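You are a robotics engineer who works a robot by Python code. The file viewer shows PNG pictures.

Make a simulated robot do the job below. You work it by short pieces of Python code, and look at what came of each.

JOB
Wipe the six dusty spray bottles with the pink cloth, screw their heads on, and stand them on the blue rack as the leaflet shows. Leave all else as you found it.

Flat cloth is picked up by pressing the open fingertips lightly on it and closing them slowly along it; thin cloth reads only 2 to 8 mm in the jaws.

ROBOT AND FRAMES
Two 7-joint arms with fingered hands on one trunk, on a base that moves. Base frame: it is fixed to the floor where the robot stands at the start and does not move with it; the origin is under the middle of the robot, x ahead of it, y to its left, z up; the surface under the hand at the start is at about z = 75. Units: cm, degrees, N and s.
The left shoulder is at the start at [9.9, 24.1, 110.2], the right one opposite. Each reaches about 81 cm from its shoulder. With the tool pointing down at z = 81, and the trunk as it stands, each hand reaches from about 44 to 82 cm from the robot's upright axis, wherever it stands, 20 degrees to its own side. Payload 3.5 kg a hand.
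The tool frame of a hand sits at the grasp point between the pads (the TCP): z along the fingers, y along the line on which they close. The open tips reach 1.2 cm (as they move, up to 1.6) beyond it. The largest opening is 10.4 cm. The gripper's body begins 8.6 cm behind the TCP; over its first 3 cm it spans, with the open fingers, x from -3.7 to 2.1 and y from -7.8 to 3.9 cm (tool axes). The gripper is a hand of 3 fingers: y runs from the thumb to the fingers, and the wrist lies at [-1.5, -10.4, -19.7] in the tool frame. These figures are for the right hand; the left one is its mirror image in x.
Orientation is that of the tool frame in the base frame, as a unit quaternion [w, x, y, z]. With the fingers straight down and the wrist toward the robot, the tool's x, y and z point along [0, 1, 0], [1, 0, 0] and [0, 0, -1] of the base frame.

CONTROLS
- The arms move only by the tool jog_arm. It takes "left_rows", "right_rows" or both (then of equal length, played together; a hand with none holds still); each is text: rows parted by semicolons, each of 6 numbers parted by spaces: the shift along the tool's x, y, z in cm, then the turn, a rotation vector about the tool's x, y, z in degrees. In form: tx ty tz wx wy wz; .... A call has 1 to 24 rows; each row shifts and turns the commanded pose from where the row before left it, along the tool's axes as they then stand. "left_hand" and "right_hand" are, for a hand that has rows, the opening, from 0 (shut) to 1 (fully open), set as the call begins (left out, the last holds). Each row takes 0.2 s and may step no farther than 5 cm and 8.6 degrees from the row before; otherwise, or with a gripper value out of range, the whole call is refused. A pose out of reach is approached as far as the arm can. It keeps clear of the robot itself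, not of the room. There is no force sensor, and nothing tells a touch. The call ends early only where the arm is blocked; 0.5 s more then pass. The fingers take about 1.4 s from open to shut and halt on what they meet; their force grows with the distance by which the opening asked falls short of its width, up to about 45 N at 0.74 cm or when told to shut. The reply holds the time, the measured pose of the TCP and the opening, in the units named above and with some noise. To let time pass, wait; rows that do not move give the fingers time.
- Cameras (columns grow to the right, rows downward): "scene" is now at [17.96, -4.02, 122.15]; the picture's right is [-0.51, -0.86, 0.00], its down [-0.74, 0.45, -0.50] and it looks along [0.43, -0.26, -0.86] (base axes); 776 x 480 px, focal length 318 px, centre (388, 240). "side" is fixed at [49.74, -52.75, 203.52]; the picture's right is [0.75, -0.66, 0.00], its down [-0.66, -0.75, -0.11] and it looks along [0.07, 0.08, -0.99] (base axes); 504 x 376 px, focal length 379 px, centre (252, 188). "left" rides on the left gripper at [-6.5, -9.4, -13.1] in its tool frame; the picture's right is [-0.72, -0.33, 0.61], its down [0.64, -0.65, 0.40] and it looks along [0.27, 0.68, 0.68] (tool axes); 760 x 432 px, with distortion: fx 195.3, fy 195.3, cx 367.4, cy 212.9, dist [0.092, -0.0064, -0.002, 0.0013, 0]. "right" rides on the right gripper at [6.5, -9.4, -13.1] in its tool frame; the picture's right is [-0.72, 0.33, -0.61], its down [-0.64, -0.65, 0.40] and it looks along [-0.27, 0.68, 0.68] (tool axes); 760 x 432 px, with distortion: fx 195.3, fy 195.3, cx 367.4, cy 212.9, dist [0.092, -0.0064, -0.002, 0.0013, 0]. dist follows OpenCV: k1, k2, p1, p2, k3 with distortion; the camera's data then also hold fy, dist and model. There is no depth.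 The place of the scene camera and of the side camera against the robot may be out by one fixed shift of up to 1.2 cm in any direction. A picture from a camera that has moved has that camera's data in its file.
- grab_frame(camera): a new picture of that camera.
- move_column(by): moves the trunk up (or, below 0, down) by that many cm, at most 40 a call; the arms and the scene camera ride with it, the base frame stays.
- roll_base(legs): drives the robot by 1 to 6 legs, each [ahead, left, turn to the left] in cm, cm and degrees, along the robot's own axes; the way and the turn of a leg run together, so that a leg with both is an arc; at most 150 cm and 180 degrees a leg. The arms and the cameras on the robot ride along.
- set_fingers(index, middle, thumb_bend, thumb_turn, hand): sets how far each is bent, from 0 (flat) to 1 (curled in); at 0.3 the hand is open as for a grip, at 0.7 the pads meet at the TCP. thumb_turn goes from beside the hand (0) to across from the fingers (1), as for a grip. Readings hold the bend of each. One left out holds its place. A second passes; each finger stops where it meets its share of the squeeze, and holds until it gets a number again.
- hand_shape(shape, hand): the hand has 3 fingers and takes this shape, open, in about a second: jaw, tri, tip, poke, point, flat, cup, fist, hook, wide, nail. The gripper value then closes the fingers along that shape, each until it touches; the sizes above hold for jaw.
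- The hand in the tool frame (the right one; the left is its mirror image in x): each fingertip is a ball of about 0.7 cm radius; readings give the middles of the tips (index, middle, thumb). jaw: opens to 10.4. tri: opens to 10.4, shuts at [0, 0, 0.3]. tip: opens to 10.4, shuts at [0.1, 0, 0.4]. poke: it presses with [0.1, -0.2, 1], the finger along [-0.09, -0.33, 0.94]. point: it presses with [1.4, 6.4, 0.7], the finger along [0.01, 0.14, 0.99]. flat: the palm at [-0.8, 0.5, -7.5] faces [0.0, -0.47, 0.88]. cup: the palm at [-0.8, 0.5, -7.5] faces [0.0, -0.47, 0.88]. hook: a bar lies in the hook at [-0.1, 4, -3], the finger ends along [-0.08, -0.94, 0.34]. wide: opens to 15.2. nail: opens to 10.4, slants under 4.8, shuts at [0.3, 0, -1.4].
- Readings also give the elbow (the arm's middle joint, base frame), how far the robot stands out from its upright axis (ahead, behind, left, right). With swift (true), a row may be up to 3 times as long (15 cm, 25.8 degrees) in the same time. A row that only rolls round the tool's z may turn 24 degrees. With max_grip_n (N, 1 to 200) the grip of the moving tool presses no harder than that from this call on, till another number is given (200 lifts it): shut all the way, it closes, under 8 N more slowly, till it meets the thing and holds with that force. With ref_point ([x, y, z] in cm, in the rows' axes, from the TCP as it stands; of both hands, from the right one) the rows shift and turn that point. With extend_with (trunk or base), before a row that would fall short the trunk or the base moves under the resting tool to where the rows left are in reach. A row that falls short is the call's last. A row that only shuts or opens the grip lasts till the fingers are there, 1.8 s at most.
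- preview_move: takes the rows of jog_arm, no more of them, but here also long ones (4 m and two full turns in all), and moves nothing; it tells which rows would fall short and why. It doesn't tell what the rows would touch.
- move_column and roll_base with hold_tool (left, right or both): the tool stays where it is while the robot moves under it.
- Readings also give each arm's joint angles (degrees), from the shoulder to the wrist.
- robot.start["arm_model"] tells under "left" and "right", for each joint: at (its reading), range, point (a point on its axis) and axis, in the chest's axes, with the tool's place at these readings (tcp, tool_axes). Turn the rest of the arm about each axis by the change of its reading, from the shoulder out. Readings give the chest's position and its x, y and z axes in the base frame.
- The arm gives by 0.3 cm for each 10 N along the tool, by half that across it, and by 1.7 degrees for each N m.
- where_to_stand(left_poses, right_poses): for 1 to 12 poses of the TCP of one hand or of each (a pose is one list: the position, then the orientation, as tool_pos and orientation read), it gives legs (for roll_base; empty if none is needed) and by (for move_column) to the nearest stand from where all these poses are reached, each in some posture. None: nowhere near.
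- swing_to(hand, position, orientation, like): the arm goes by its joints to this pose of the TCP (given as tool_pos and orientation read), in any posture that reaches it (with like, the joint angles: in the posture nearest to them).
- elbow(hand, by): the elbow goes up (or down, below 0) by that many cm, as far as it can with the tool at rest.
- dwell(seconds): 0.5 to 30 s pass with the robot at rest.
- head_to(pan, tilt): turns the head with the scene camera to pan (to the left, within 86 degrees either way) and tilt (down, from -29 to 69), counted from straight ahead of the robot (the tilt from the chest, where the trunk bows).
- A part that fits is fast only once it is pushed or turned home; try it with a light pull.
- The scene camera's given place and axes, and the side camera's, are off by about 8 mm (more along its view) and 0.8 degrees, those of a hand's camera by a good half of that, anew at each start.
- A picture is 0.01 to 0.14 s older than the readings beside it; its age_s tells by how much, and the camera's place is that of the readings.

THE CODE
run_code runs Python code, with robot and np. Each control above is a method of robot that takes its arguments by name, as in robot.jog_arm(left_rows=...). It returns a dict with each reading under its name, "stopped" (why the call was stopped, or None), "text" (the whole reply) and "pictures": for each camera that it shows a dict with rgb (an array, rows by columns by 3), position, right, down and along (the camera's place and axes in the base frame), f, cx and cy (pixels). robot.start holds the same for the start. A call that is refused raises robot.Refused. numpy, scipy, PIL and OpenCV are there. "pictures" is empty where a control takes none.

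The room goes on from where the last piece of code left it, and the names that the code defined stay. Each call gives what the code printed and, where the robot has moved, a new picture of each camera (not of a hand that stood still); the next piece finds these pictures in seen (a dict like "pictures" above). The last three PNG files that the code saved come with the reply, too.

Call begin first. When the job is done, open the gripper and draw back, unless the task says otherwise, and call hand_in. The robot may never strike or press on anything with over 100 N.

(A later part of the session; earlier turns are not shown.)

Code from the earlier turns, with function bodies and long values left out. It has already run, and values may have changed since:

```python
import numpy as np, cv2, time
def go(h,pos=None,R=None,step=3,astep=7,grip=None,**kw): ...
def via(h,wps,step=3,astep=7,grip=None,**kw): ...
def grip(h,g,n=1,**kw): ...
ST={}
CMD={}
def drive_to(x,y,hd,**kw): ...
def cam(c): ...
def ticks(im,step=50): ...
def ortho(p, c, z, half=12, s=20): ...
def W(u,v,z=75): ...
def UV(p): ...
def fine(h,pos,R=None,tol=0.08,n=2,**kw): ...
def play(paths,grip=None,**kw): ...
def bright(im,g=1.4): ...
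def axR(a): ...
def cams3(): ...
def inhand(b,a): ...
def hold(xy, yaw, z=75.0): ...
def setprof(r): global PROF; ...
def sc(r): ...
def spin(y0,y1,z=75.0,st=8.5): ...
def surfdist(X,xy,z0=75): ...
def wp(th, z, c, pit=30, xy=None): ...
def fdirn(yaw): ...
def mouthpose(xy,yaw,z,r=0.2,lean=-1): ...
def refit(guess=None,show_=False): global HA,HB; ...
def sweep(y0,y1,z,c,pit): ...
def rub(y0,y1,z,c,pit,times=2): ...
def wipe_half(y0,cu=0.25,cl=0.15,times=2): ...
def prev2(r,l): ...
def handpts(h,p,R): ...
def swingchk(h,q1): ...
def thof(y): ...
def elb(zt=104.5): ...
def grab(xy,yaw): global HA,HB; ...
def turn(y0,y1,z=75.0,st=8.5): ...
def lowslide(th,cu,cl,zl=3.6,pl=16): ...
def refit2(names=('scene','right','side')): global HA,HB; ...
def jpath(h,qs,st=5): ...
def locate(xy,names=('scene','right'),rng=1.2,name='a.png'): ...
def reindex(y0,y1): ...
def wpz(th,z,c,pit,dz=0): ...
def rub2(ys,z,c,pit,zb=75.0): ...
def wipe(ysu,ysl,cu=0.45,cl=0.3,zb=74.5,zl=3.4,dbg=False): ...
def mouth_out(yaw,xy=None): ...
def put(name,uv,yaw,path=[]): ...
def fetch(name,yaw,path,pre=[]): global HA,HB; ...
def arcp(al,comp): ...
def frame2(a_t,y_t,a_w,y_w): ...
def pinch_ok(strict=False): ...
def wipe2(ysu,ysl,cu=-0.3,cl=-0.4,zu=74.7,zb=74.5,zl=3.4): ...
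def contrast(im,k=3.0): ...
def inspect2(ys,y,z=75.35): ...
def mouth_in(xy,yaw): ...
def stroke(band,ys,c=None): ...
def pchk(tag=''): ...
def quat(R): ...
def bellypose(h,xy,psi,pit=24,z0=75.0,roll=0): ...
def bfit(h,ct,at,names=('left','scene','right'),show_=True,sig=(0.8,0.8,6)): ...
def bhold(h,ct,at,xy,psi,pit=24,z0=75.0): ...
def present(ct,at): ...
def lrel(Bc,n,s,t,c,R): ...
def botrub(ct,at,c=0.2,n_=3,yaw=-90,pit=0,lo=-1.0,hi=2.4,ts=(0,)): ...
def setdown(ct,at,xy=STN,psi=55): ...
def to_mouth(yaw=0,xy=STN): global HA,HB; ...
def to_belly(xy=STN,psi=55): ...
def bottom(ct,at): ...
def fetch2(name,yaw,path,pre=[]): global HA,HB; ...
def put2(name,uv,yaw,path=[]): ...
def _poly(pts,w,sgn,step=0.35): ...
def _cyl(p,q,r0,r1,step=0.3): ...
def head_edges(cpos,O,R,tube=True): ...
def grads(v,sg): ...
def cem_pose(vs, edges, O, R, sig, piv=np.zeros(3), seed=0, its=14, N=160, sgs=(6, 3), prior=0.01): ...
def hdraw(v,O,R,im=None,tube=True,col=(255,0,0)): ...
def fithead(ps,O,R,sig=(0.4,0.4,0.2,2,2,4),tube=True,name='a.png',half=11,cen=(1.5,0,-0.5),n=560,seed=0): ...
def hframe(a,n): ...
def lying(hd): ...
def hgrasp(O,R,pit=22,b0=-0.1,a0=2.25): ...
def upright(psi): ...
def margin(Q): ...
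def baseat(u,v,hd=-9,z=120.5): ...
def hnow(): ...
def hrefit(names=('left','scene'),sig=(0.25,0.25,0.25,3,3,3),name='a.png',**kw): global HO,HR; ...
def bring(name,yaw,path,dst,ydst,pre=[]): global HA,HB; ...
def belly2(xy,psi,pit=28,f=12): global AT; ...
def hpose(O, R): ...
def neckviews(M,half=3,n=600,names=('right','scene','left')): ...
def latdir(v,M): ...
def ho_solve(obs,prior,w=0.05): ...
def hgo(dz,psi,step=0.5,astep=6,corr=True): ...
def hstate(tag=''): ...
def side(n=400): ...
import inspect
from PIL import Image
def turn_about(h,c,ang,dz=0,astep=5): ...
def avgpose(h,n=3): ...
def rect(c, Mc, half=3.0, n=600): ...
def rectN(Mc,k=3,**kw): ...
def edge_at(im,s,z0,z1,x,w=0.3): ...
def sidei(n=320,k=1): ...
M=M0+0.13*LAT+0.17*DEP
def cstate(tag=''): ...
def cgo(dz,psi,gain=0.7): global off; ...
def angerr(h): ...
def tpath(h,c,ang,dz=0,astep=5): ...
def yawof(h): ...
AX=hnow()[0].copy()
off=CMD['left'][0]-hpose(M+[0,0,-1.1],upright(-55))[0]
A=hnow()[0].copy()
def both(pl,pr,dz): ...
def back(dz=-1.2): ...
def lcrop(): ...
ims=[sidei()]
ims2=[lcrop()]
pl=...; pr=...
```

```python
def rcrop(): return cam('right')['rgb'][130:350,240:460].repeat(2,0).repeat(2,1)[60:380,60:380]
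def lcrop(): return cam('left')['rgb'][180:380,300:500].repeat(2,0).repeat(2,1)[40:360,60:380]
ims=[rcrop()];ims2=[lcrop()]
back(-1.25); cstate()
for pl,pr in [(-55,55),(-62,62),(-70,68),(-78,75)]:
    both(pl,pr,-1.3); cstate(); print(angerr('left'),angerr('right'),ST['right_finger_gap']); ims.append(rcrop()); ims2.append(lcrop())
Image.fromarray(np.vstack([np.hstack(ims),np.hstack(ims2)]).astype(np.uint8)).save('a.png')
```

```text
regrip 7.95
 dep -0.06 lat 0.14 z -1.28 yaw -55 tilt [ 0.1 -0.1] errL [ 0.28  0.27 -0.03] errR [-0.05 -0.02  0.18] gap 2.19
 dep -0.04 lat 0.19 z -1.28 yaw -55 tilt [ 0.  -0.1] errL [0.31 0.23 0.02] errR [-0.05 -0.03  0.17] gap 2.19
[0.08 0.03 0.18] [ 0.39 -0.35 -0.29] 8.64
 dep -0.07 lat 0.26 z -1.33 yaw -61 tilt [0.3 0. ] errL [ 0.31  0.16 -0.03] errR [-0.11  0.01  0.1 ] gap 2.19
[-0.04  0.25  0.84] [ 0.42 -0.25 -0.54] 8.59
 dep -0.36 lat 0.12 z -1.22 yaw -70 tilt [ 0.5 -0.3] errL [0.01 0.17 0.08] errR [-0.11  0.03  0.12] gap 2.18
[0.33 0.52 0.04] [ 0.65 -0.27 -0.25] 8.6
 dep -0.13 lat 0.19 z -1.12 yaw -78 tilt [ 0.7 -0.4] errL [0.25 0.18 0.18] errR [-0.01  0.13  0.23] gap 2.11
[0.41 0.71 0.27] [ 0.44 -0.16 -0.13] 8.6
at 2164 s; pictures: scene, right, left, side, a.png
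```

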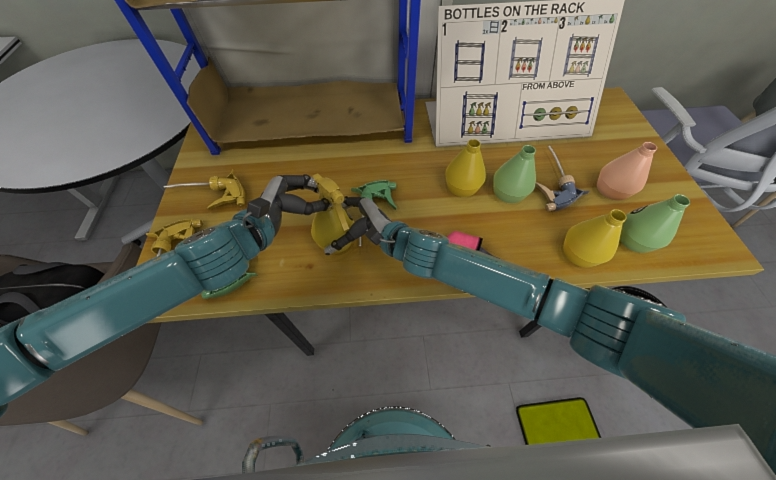

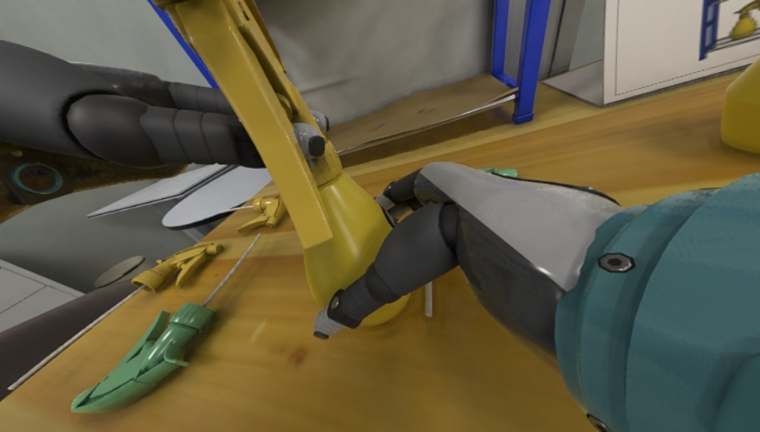

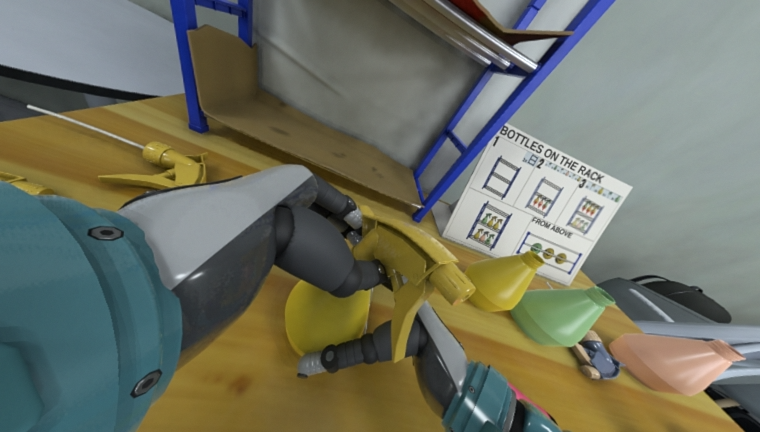

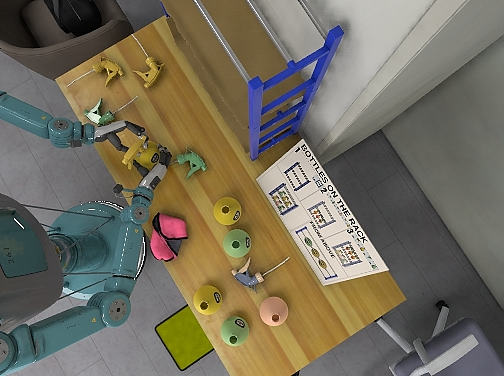

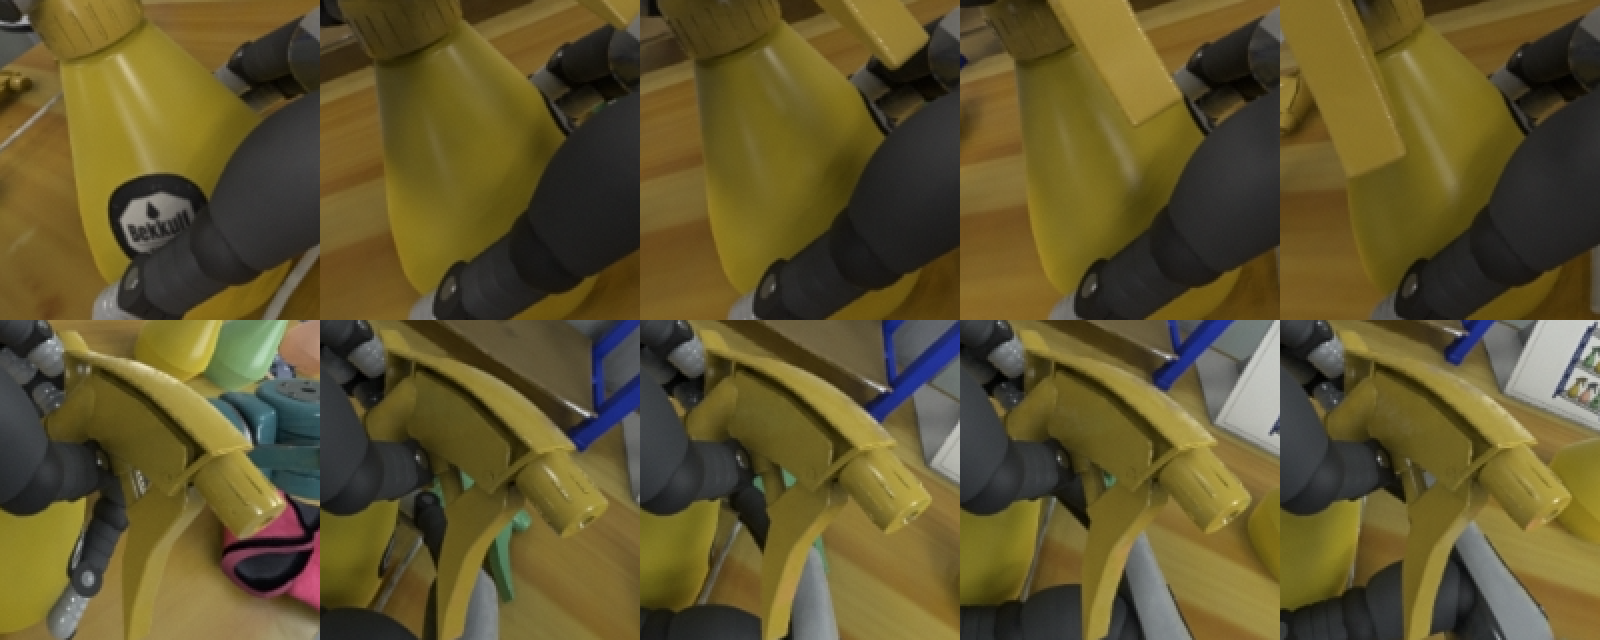

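```python
ims=[];ims2=[]
for pl,pr in [(-85,80),(-92,85),(-100,90),(-108,95),(-115,100)]:
    both(pl,pr,-1.35); cstate(); print(angerr('left'),angerr('right'),ST['right_finger_gap']); ims.append(rcrop()); ims2.append(lcrop())
Image.fromarray(np.vstack([np.hstack(ims),np.hstack(ims2)]).astype(np.uint8)).save('a.png')
Image.fromarray(sidei(600,3)).save('b.png')
```

```text
dep -0.25 lat 0.16 z -1.29 yaw -85 tilt [0.6 0.1] errL [0.13 0.19 0.06] errR [0.02 0.15 0.19] gap 2.1
[-0.09  0.58  0.15] [ 0.69 -0.17 -0.38] 8.6
 dep -0.24 lat 0.16 z -1.21 yaw 269 tilt [0.8 0.1] errL [0.14 0.2  0.14] errR [-0.01  0.06  0.13] gap 2.09
[-0.08  0.84  0.52] [ 0.49 -0.17 -0.57] 8.58
 dep -0.25 lat 0.10 z -1.20 yaw 260 tilt [ 0.5 -0.1] errL [0.1  0.24 0.15] errR [0.05 0.06 0.12] gap 2.05
[0.09 0.54 0.11] [ 0.64  0.04 -0.54] 8.58
 dep -0.22 lat 0.09 z -1.19 yaw 252 tilt [ 0.7 -0.2] errL [0.13 0.25 0.16] errR [0.12 0.05 0.13] gap 2.04
[0.19 0.74 0.13] [ 0.39  0.   -0.57] 8.23
 dep -0.22 lat 0.30 z -1.35 yaw 245 tilt [0.8 0.1] errL [0.21 0.07 0.  ] errR [ 0.21 -0.02  0.16] gap 2.05
[-0.07  0.76  0.31] [ 0.24 -0.01 -0.17] 8.22
at 2168 s; pictures: scene, right, left, side, a.png, b.png
```

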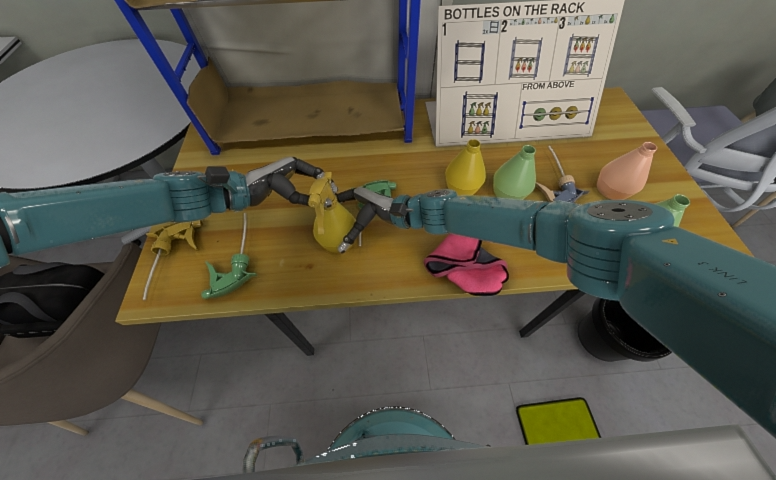

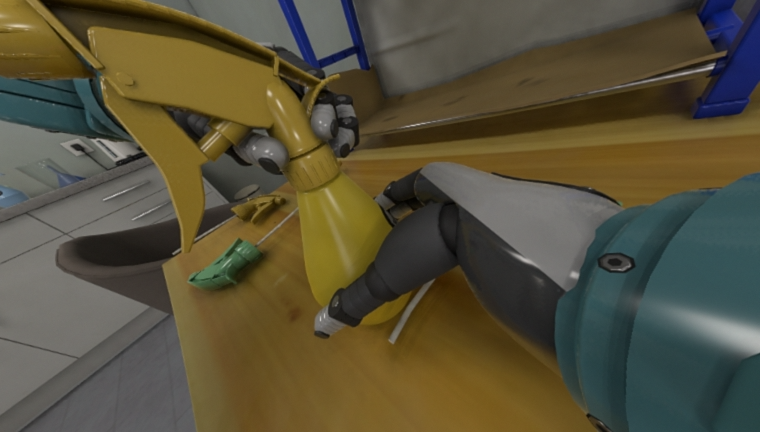

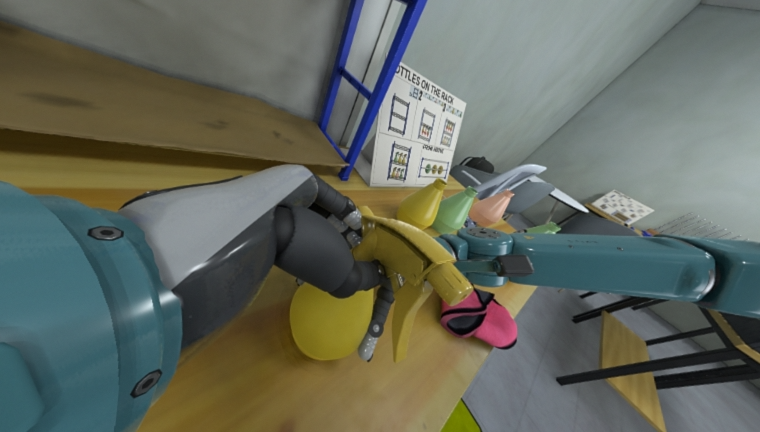

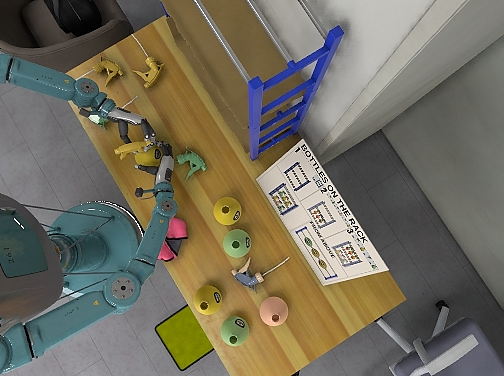

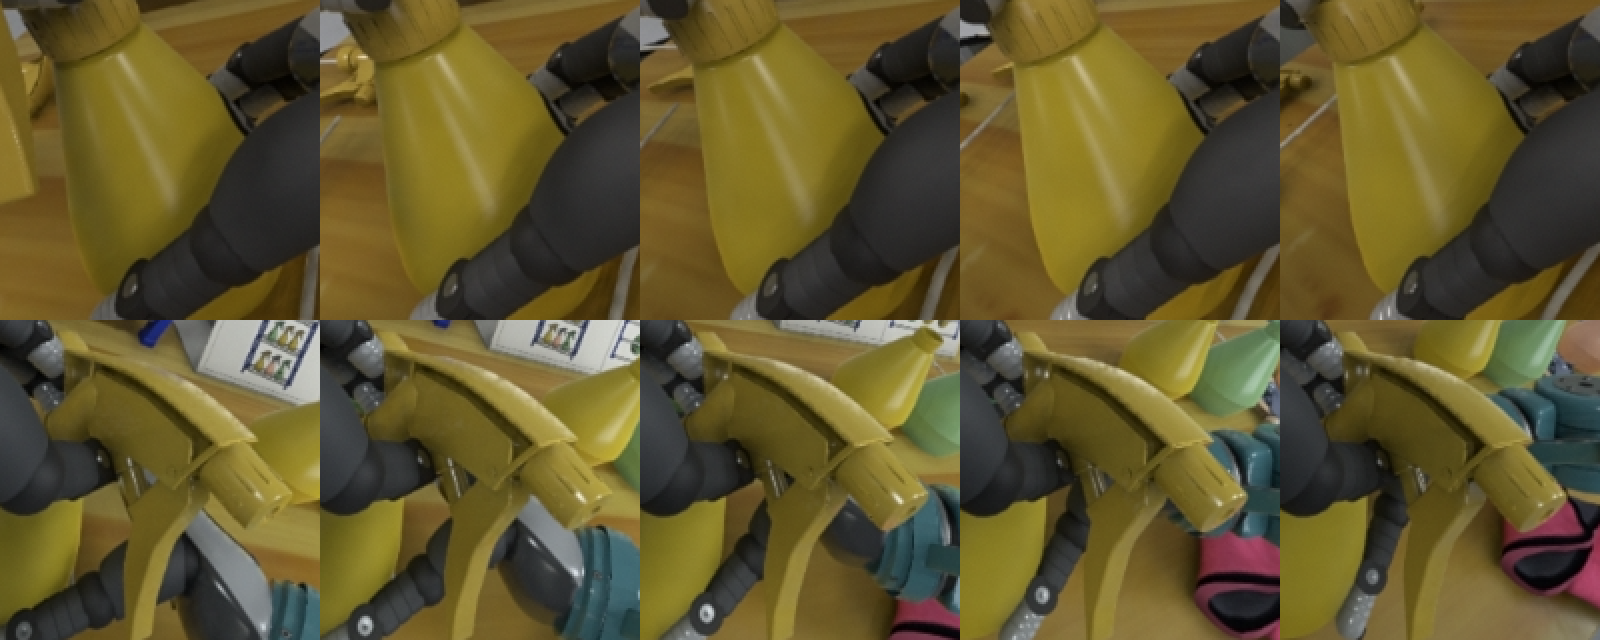

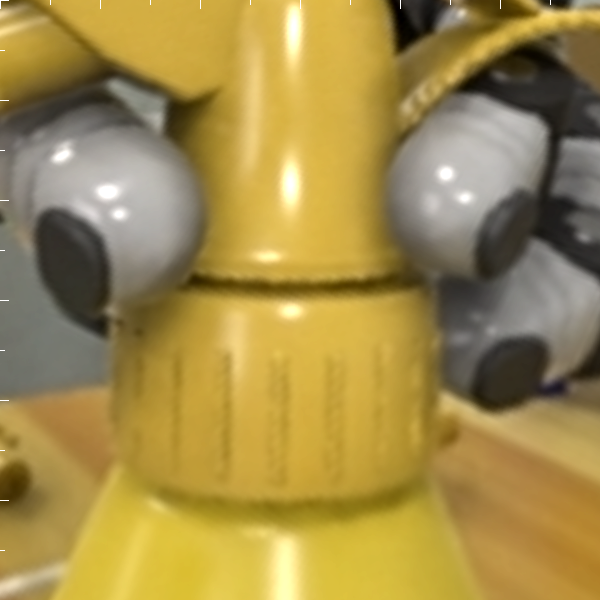

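```python
ENDS=[sidei(600,3)]
ims=[];ims2=[]
back(-1.3); cstate()
for pl,pr in [(-55,55),(-70,66),(-85,77),(-100,88),(-115,100)]:
    both(pl,pr,-1.35); cstate(); print(angerr('left'),angerr('right'),ST['right_finger_gap']); ims.append(rcrop()); ims2.append(lcrop())
Image.fromarray(np.vstack([np.hstack(ims),np.hstack(ims2)]).astype(np.uint8)).save('a.png')
ENDS.append(sidei(600,3))
Image.fromarray(np.hstack(ENDS)).save('b.png')
```

```text
regrip 9.51
 dep -0.12 lat -0.02 z -1.48 yaw -55 tilt [0.3 0. ] errL [ 0.17  0.4  -0.18] errR [-0.03  0.    0.03] gap 2.26
 dep -0.07 lat 0.06 z -1.39 yaw -55 tilt [ 0.2 -0.4] errL [ 0.24  0.33 -0.04] errR [-0.03  0.01  0.04] gap 2.25
[0.4  0.22 0.31] [ 0.39 -0.35 -0.29] 9.5
 dep -0.17 lat 0.16 z -1.38 yaw -70 tilt [ 0.6 -0.2] errL [ 0.2   0.21 -0.03] errR [-0.09  0.1  -0.04] gap 2.12
[0.21 0.56 0.29] [ 0.69 -0.09 -0.36] 9.5
 dep -0.28 lat 0.18 z -1.42 yaw -85 tilt [ 0.5 -0.2] errL [ 0.11  0.15 -0.07] errR [-0.05  0.11  0.1 ] gap 2.17
[0.21 0.53 0.19] [ 0.47 -0.38 -0.17] 9.04
 dep -0.26 lat 0.11 z -1.52 yaw 261 tilt [ 0.4 -0.3] errL [ 0.09  0.22 -0.17] errR [-0.09  0.1   0.07] gap 2.16
[0.32 0.43 0.56] [ 0.28  0.04 -0.43] 9.12
 dep -0.32 lat 0.04 z -1.46 yaw 245 tilt [ 0.8 -0.2] errL [ 0.02  0.26 -0.11] errR [-0.1  -0.03 -0.  ] gap 2.07
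[0.23 0.77 0.26] [ 0.3   0.09 -0.5 ] 9.13
at 2181 s; pictures: scene, right, side, a.png, b.png
```

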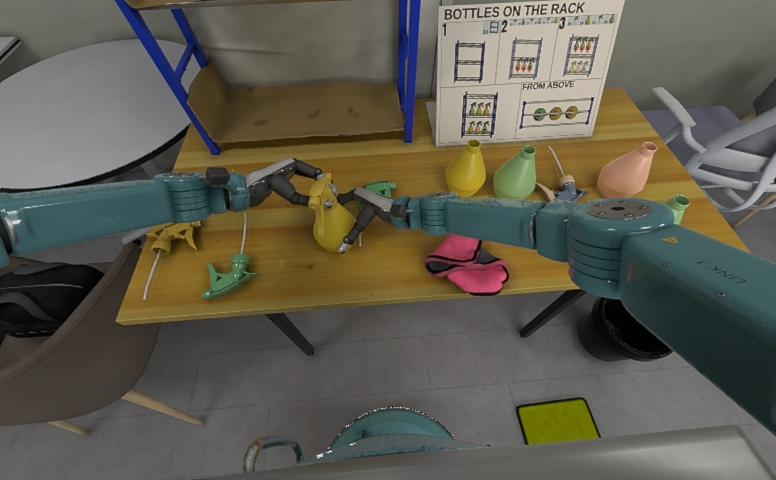

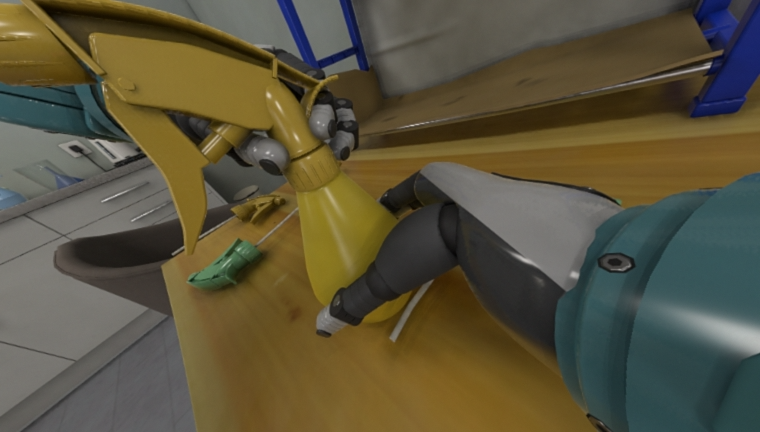

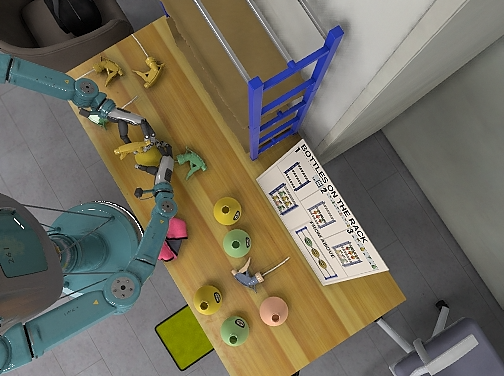

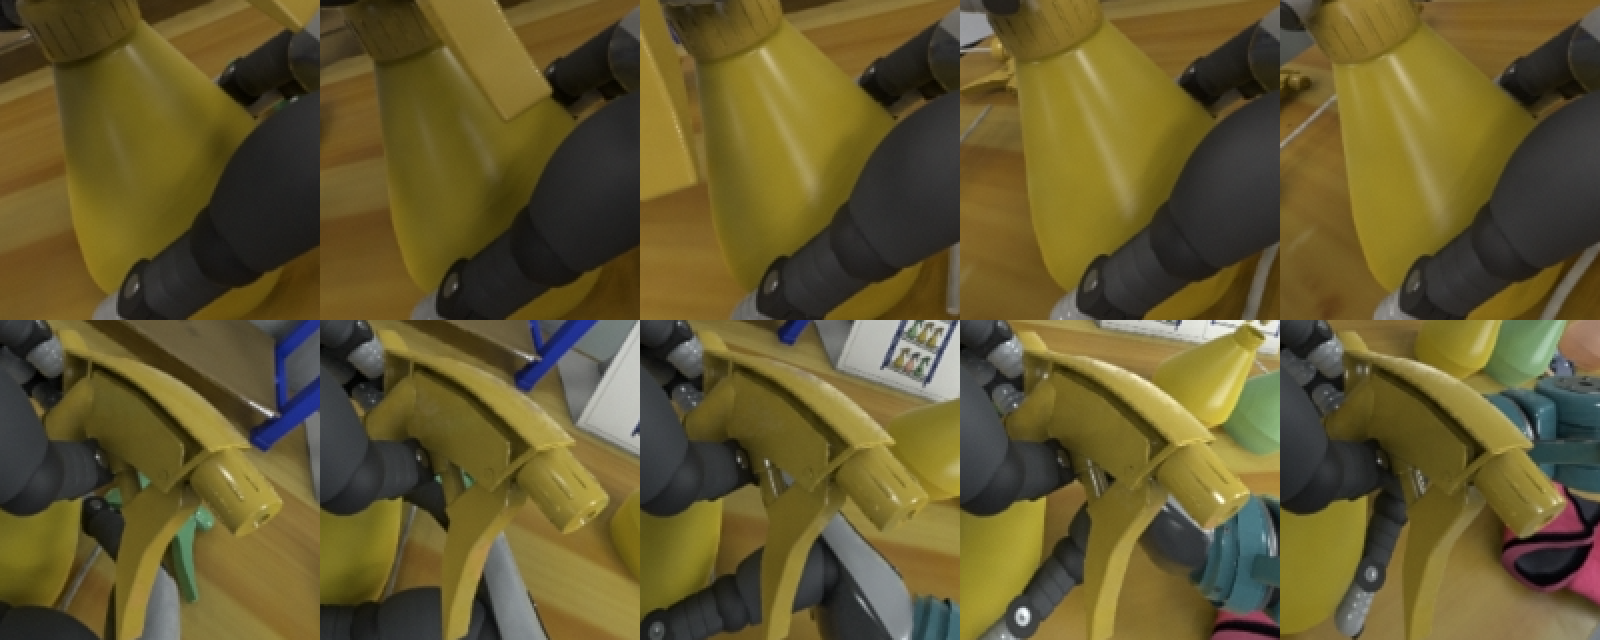

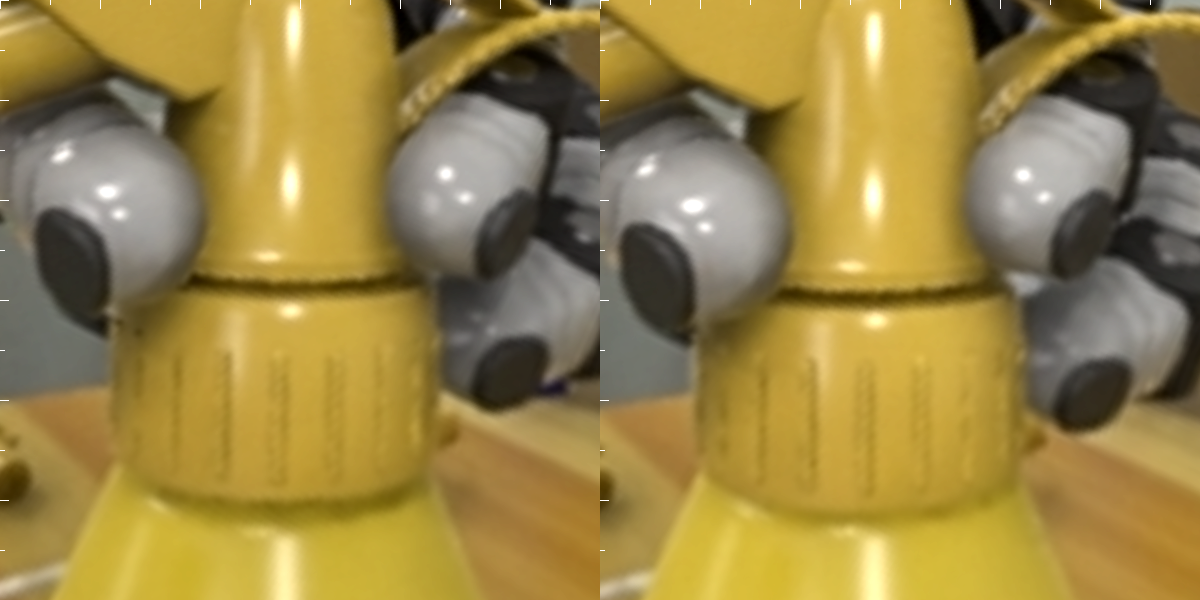

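```python
ims=[];ims2=[]
back(-1.4); cstate()
for pl,pr in [(-55,55),(-62,60),(-69,65),(-76,70),(-83,75)]:
    both(pl,pr,-1.45); cstate(); print(angerr('left'),angerr('right'),ST['right_finger_gap']); ims.append(rcrop()); ims2.append(lcrop())
Image.fromarray(np.vstack([np.hstack(ims),np.hstack(ims2)]).astype(np.uint8)).save('a.png')
```

```text
regrip 8.74
 dep -0.14 lat 0.09 z -1.37 yaw -55 tilt [ 0.3 -0.1] errL [0.19 0.29 0.03] errR [-0.2   0.16  0.13] gap 2.17
 dep -0.07 lat 0.06 z -1.41 yaw -55 tilt [ 0.2 -0.2] errL [0.24 0.34 0.04] errR [-0.21  0.18  0.14] gap 2.18
[0.25 0.22 0.07] [ 0.38  0.01 -0.36] 8.66
 dep -0.21 lat 0.11 z -1.38 yaw -62 tilt [ 0.4 -0.3] errL [0.13 0.23 0.07] errR [-0.2   0.09  0.12] gap 2.18
[0.31 0.37 0.4 ] [ 0.19 -0.25 -0.23] 8.27
 dep -0.24 lat 0.09 z -1.43 yaw -68 tilt [ 0.6 -0.2] errL [0.11 0.25 0.02] errR [-0.13  0.13  0.11] gap 2.2
[0.25 0.61 0.56] [ 0.05 -0.55 -0.76] 8.27
 dep -0.03 lat 0.19 z -1.44 yaw -75 tilt [ 0.1 -0.1] errL [0.32 0.24 0.01] errR [-0.1   0.15  0.13] gap 2.12
[0.09 0.13 0.58] [ 0.13 -0.19 -0.92] 8.21
 dep -0.06 lat 0.12 z -1.44 yaw -82 tilt [ 0.3 -0.4] errL [0.28 0.28 0.01] errR [-0.04 -0.09  0.03] gap 2.1
[0.4  0.29 0.77] [ 0.15 -0.23 -1.53] 8.18
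at 2193 s; pictures: scene, right, left, side, a.png
```

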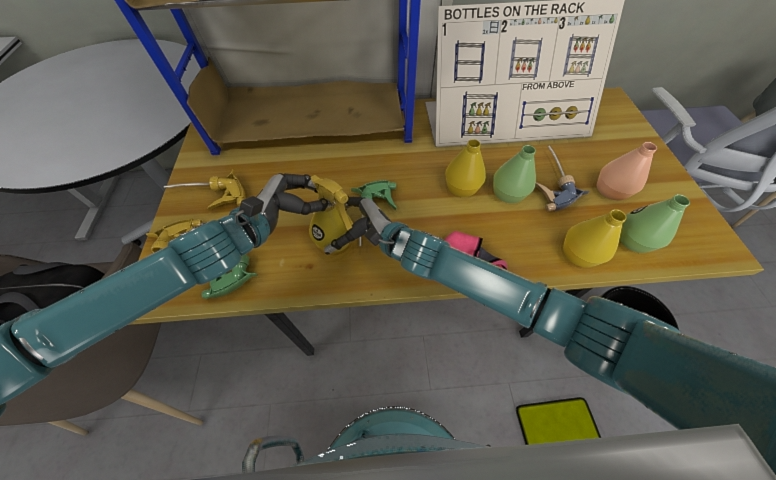

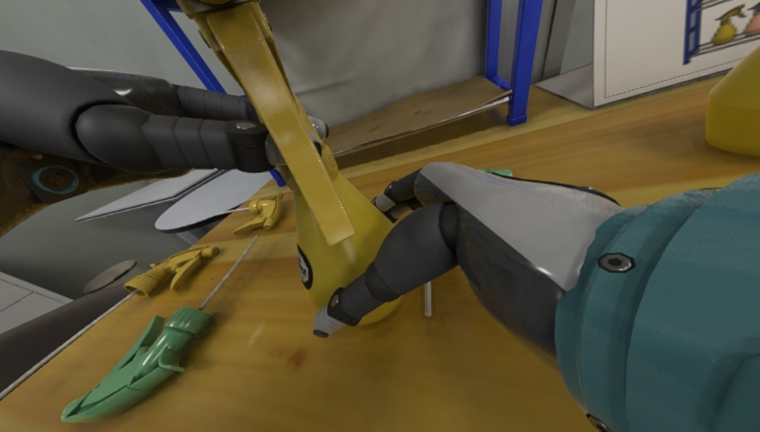

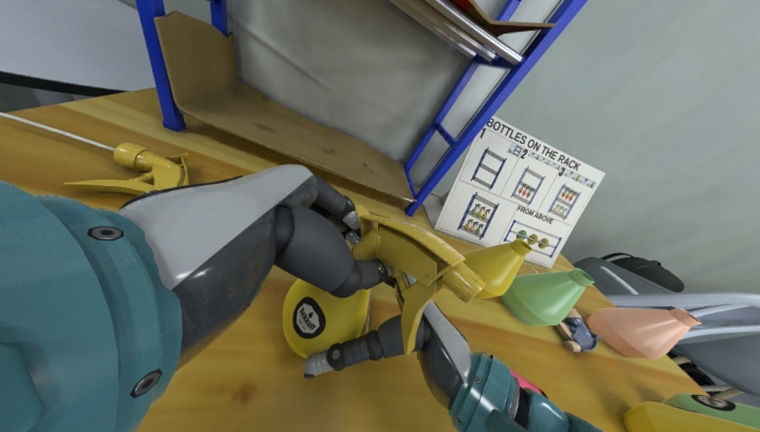

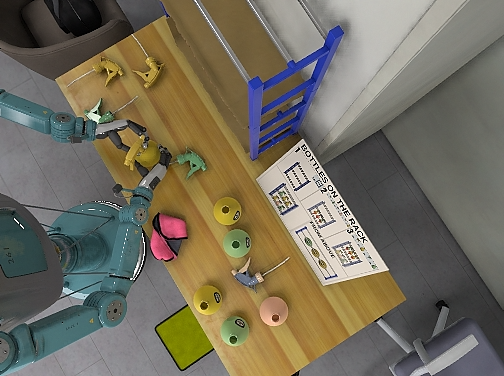

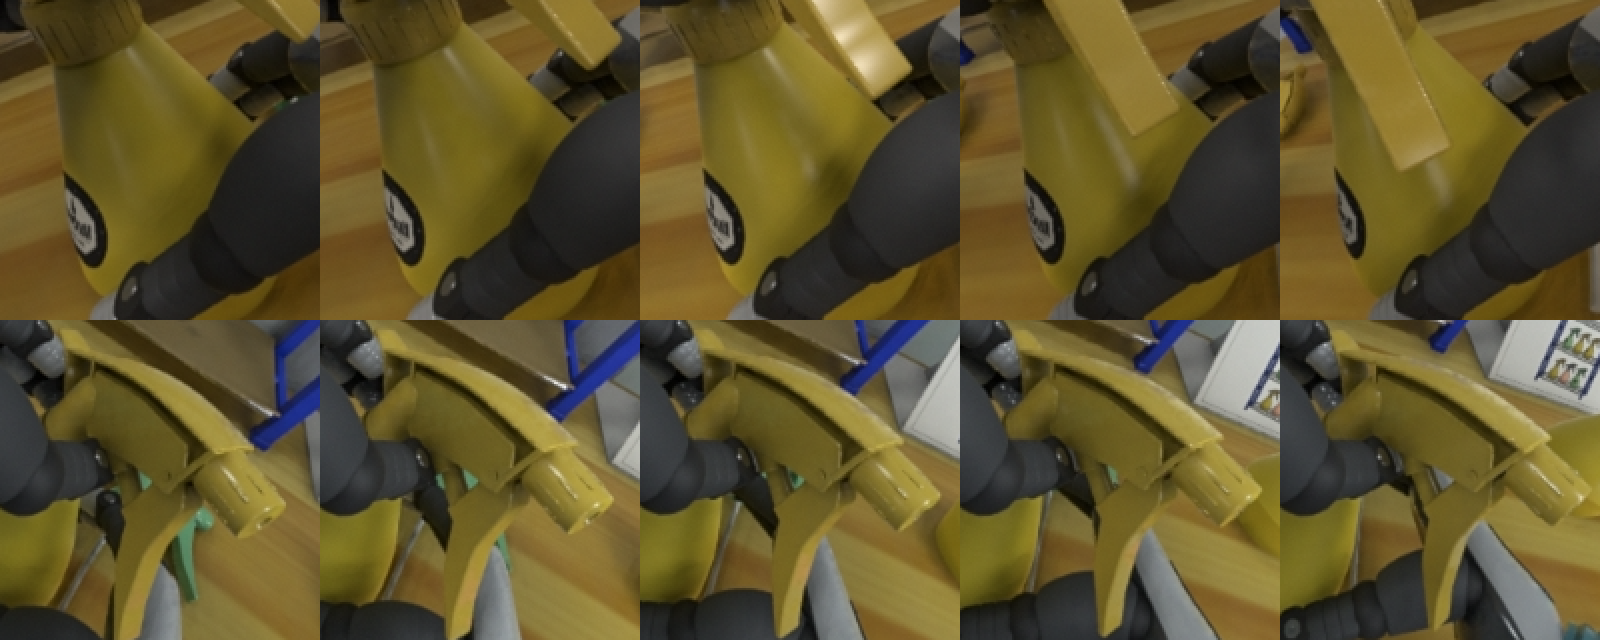

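```python
La=cam('left'); Aa=hnow()[0].copy()
both(-89,80,-1.45); cstate(); print(angerr('left'),angerr('right'),ST['right_finger_gap'])
Lb=cam('left')
def cr(c): return np.asarray(ticks(bright(c['rgb'][190:390,270:520].repeat(3,0).repeat(3,1),1.3)))
Image.fromarray(np.hstack([cr(La),cr(Lb)])).save('a.png')
```

```text
dep -0.11 lat 0.04 z -1.40 yaw -89 tilt [ 0.5 -0.3] errL [0.2  0.33 0.05] errR [ 0.21 -0.34  0.18] gap 2.1
[0.35 0.54 0.02] [ 0.44 -0.2  -1.08] 7.96
at 2194 s; pictures: scene, right, left, side, a.png
```

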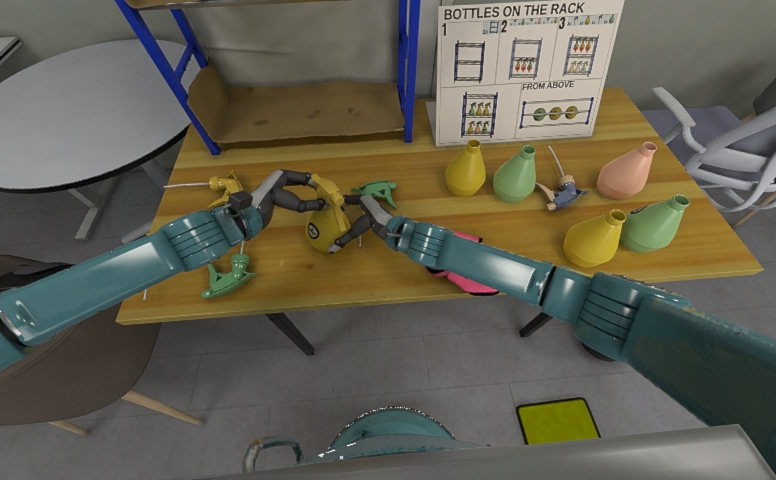

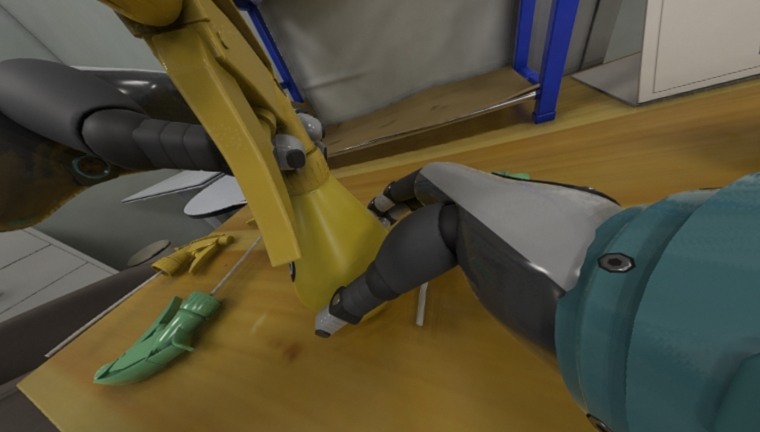

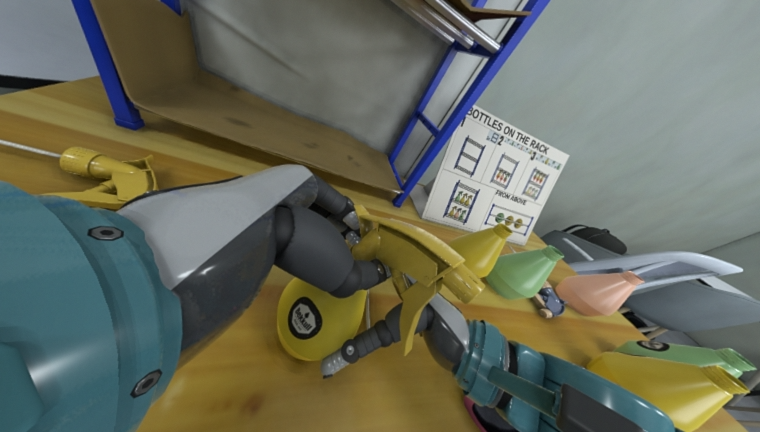

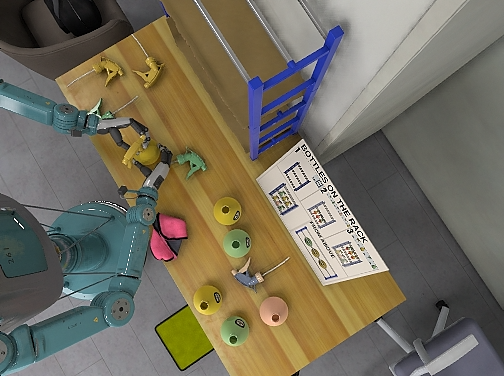

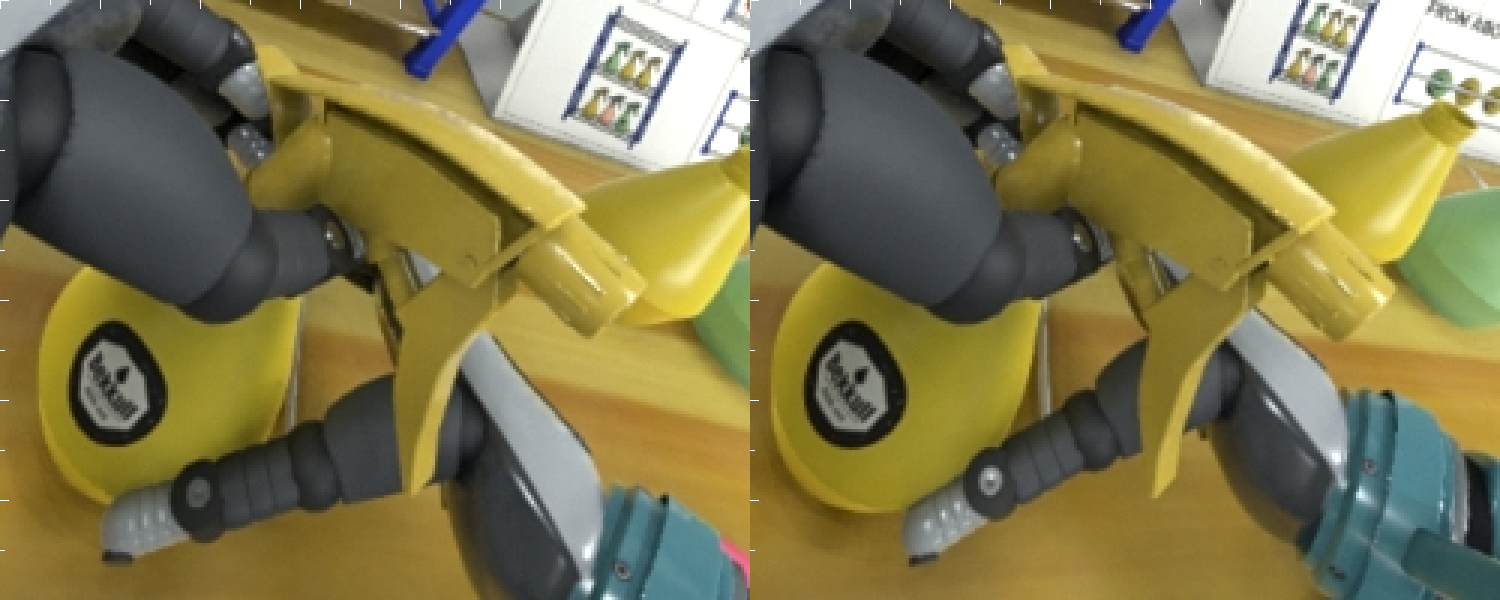

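```python
both(-80,74,-1.45)
grip('right',0.8)
p,R=CMD['right']
via('right',[(p-6*R[:,2]+[0,0,1],R),(p-12*R[:,2]+[0,0,9],R)])
cstate()
print(UV([71.8,14.6,75]),UV([65.8,-35.6,75]),UV([61,-42,75]),UV([55,-83,75]))
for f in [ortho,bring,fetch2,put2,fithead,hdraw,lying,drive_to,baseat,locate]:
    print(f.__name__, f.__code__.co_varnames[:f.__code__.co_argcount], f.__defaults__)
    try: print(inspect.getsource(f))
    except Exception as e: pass
```

```text
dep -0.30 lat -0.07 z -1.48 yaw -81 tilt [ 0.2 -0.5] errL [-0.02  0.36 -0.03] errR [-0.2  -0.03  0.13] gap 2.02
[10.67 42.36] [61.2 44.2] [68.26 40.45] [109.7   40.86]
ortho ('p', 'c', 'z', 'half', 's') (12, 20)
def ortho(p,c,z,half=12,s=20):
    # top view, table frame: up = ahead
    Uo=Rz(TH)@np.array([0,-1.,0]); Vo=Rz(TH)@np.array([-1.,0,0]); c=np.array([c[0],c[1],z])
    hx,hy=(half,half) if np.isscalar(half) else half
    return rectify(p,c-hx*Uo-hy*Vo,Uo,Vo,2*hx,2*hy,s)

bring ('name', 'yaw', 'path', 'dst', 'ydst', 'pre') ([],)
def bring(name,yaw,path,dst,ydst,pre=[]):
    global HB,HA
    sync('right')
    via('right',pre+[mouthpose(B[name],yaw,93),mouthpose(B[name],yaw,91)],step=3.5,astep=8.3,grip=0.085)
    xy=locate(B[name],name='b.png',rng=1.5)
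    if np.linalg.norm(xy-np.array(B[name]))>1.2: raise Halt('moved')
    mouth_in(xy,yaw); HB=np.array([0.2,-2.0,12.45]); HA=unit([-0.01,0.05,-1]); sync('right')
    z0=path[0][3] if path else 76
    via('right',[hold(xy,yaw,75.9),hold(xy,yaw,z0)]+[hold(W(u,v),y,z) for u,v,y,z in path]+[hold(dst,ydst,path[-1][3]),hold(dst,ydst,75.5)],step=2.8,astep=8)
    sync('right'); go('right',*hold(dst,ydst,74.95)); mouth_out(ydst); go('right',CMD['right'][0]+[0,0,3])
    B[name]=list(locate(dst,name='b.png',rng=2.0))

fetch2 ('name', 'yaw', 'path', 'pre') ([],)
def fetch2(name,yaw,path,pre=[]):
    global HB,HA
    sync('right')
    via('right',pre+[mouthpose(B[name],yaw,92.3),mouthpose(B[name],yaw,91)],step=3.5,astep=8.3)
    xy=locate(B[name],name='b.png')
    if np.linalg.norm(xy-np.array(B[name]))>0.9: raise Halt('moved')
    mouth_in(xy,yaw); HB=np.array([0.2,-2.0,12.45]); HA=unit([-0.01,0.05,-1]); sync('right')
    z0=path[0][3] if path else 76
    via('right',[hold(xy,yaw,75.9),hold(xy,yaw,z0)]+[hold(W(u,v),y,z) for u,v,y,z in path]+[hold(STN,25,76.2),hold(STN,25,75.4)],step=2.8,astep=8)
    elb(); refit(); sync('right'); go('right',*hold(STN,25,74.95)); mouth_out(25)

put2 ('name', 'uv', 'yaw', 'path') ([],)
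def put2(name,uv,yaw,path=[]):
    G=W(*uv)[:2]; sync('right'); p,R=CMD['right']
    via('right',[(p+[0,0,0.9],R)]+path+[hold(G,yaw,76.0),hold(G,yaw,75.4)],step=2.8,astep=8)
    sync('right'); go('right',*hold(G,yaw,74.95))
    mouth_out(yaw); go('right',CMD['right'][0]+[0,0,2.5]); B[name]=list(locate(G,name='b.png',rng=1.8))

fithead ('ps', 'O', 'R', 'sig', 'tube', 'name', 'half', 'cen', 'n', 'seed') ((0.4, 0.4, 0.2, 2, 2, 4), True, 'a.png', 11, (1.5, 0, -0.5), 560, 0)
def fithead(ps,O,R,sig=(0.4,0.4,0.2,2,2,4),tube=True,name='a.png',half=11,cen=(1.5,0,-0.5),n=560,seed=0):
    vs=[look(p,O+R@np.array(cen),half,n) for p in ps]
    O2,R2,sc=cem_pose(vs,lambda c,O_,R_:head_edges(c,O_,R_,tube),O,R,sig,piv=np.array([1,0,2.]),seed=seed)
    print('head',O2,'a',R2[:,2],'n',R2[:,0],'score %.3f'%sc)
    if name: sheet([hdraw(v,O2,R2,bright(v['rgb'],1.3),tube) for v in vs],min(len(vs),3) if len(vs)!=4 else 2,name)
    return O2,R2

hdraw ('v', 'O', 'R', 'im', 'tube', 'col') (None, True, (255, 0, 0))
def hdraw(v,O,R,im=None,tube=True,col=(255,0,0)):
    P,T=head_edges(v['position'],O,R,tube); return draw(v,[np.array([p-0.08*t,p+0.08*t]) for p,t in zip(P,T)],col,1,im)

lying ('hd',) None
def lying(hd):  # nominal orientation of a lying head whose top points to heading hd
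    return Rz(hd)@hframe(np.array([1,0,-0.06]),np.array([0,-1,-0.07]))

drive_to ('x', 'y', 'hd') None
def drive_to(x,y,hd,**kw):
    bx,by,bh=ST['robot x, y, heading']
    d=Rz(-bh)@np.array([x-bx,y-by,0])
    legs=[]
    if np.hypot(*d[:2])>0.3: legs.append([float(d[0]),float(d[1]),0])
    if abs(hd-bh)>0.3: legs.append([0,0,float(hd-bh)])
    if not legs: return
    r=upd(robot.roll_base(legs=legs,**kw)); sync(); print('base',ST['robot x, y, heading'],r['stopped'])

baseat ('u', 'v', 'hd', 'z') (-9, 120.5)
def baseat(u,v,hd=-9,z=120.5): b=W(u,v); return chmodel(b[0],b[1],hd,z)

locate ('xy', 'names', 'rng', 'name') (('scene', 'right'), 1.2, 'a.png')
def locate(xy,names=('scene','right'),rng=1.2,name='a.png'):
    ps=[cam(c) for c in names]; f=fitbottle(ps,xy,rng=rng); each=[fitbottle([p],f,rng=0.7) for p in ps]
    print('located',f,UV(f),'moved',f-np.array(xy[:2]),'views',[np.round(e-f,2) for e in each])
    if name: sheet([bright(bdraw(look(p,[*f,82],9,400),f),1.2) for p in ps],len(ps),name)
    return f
at 2199 s; pictures: scene, right, left, side
```

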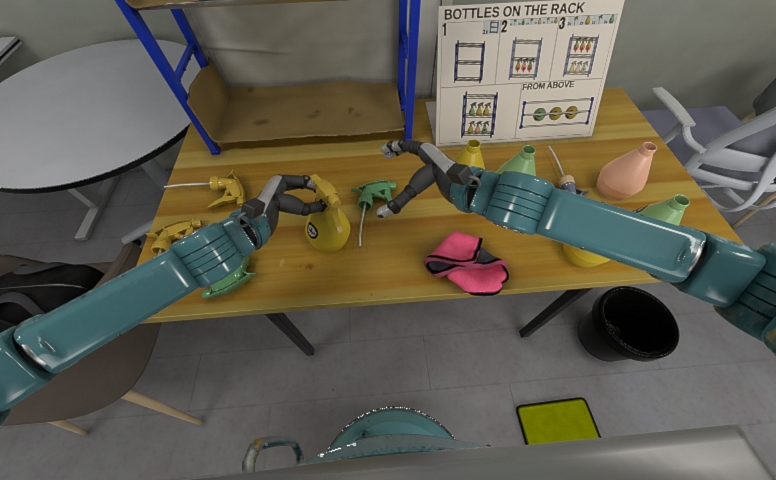

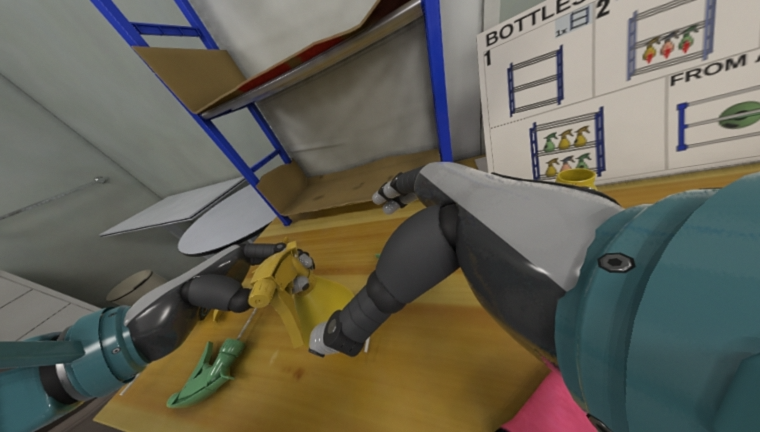

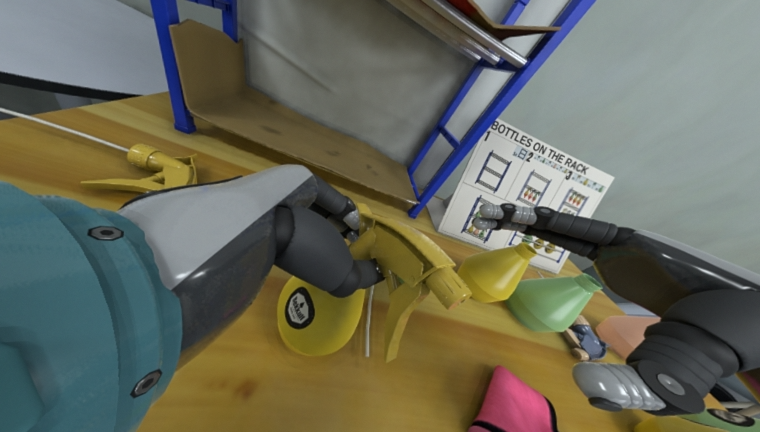

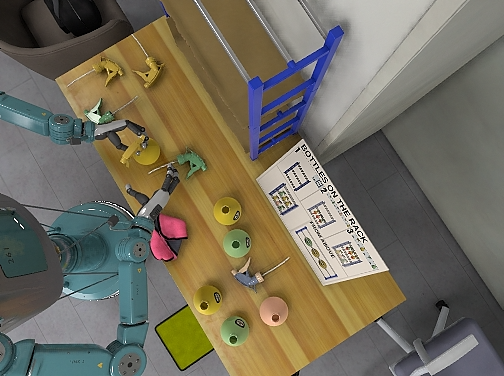

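```python
import cv2
def tmap(name='a.png',z=76.5,cams=('scene',)):
    outs=[]
    for cn in cams:
        c=cam(cn); o=ortho(c,W(64,28),z,(68,32),11)
        im=np.ascontiguousarray(np.asarray(o['rgb'] if isinstance(o,dict) else o).astype(np.uint8))
        for u in range(0,131,10):
            x=int((u+4)*11); cv2.line(im,(x,0),(x,im.shape[0]),(255,255,255),1); cv2.putText(im,str(u),(x+2,12),0,0.45,(0,0,255),1)
        for v in range(0,61,10):
            y=int((60-v)*11); cv2.line(im,(0,y),(im.shape[1],y),(255,255,255),1); cv2.putText(im,str(v),(2,y+12),0,0.45,(0,0,255),1)
        outs.append(im)
    Image.fromarray(np.vstack(outs)).save(name)
tmap(cams=('scene','side'))
```

```text
at 2199 s; pictures: a.png
```

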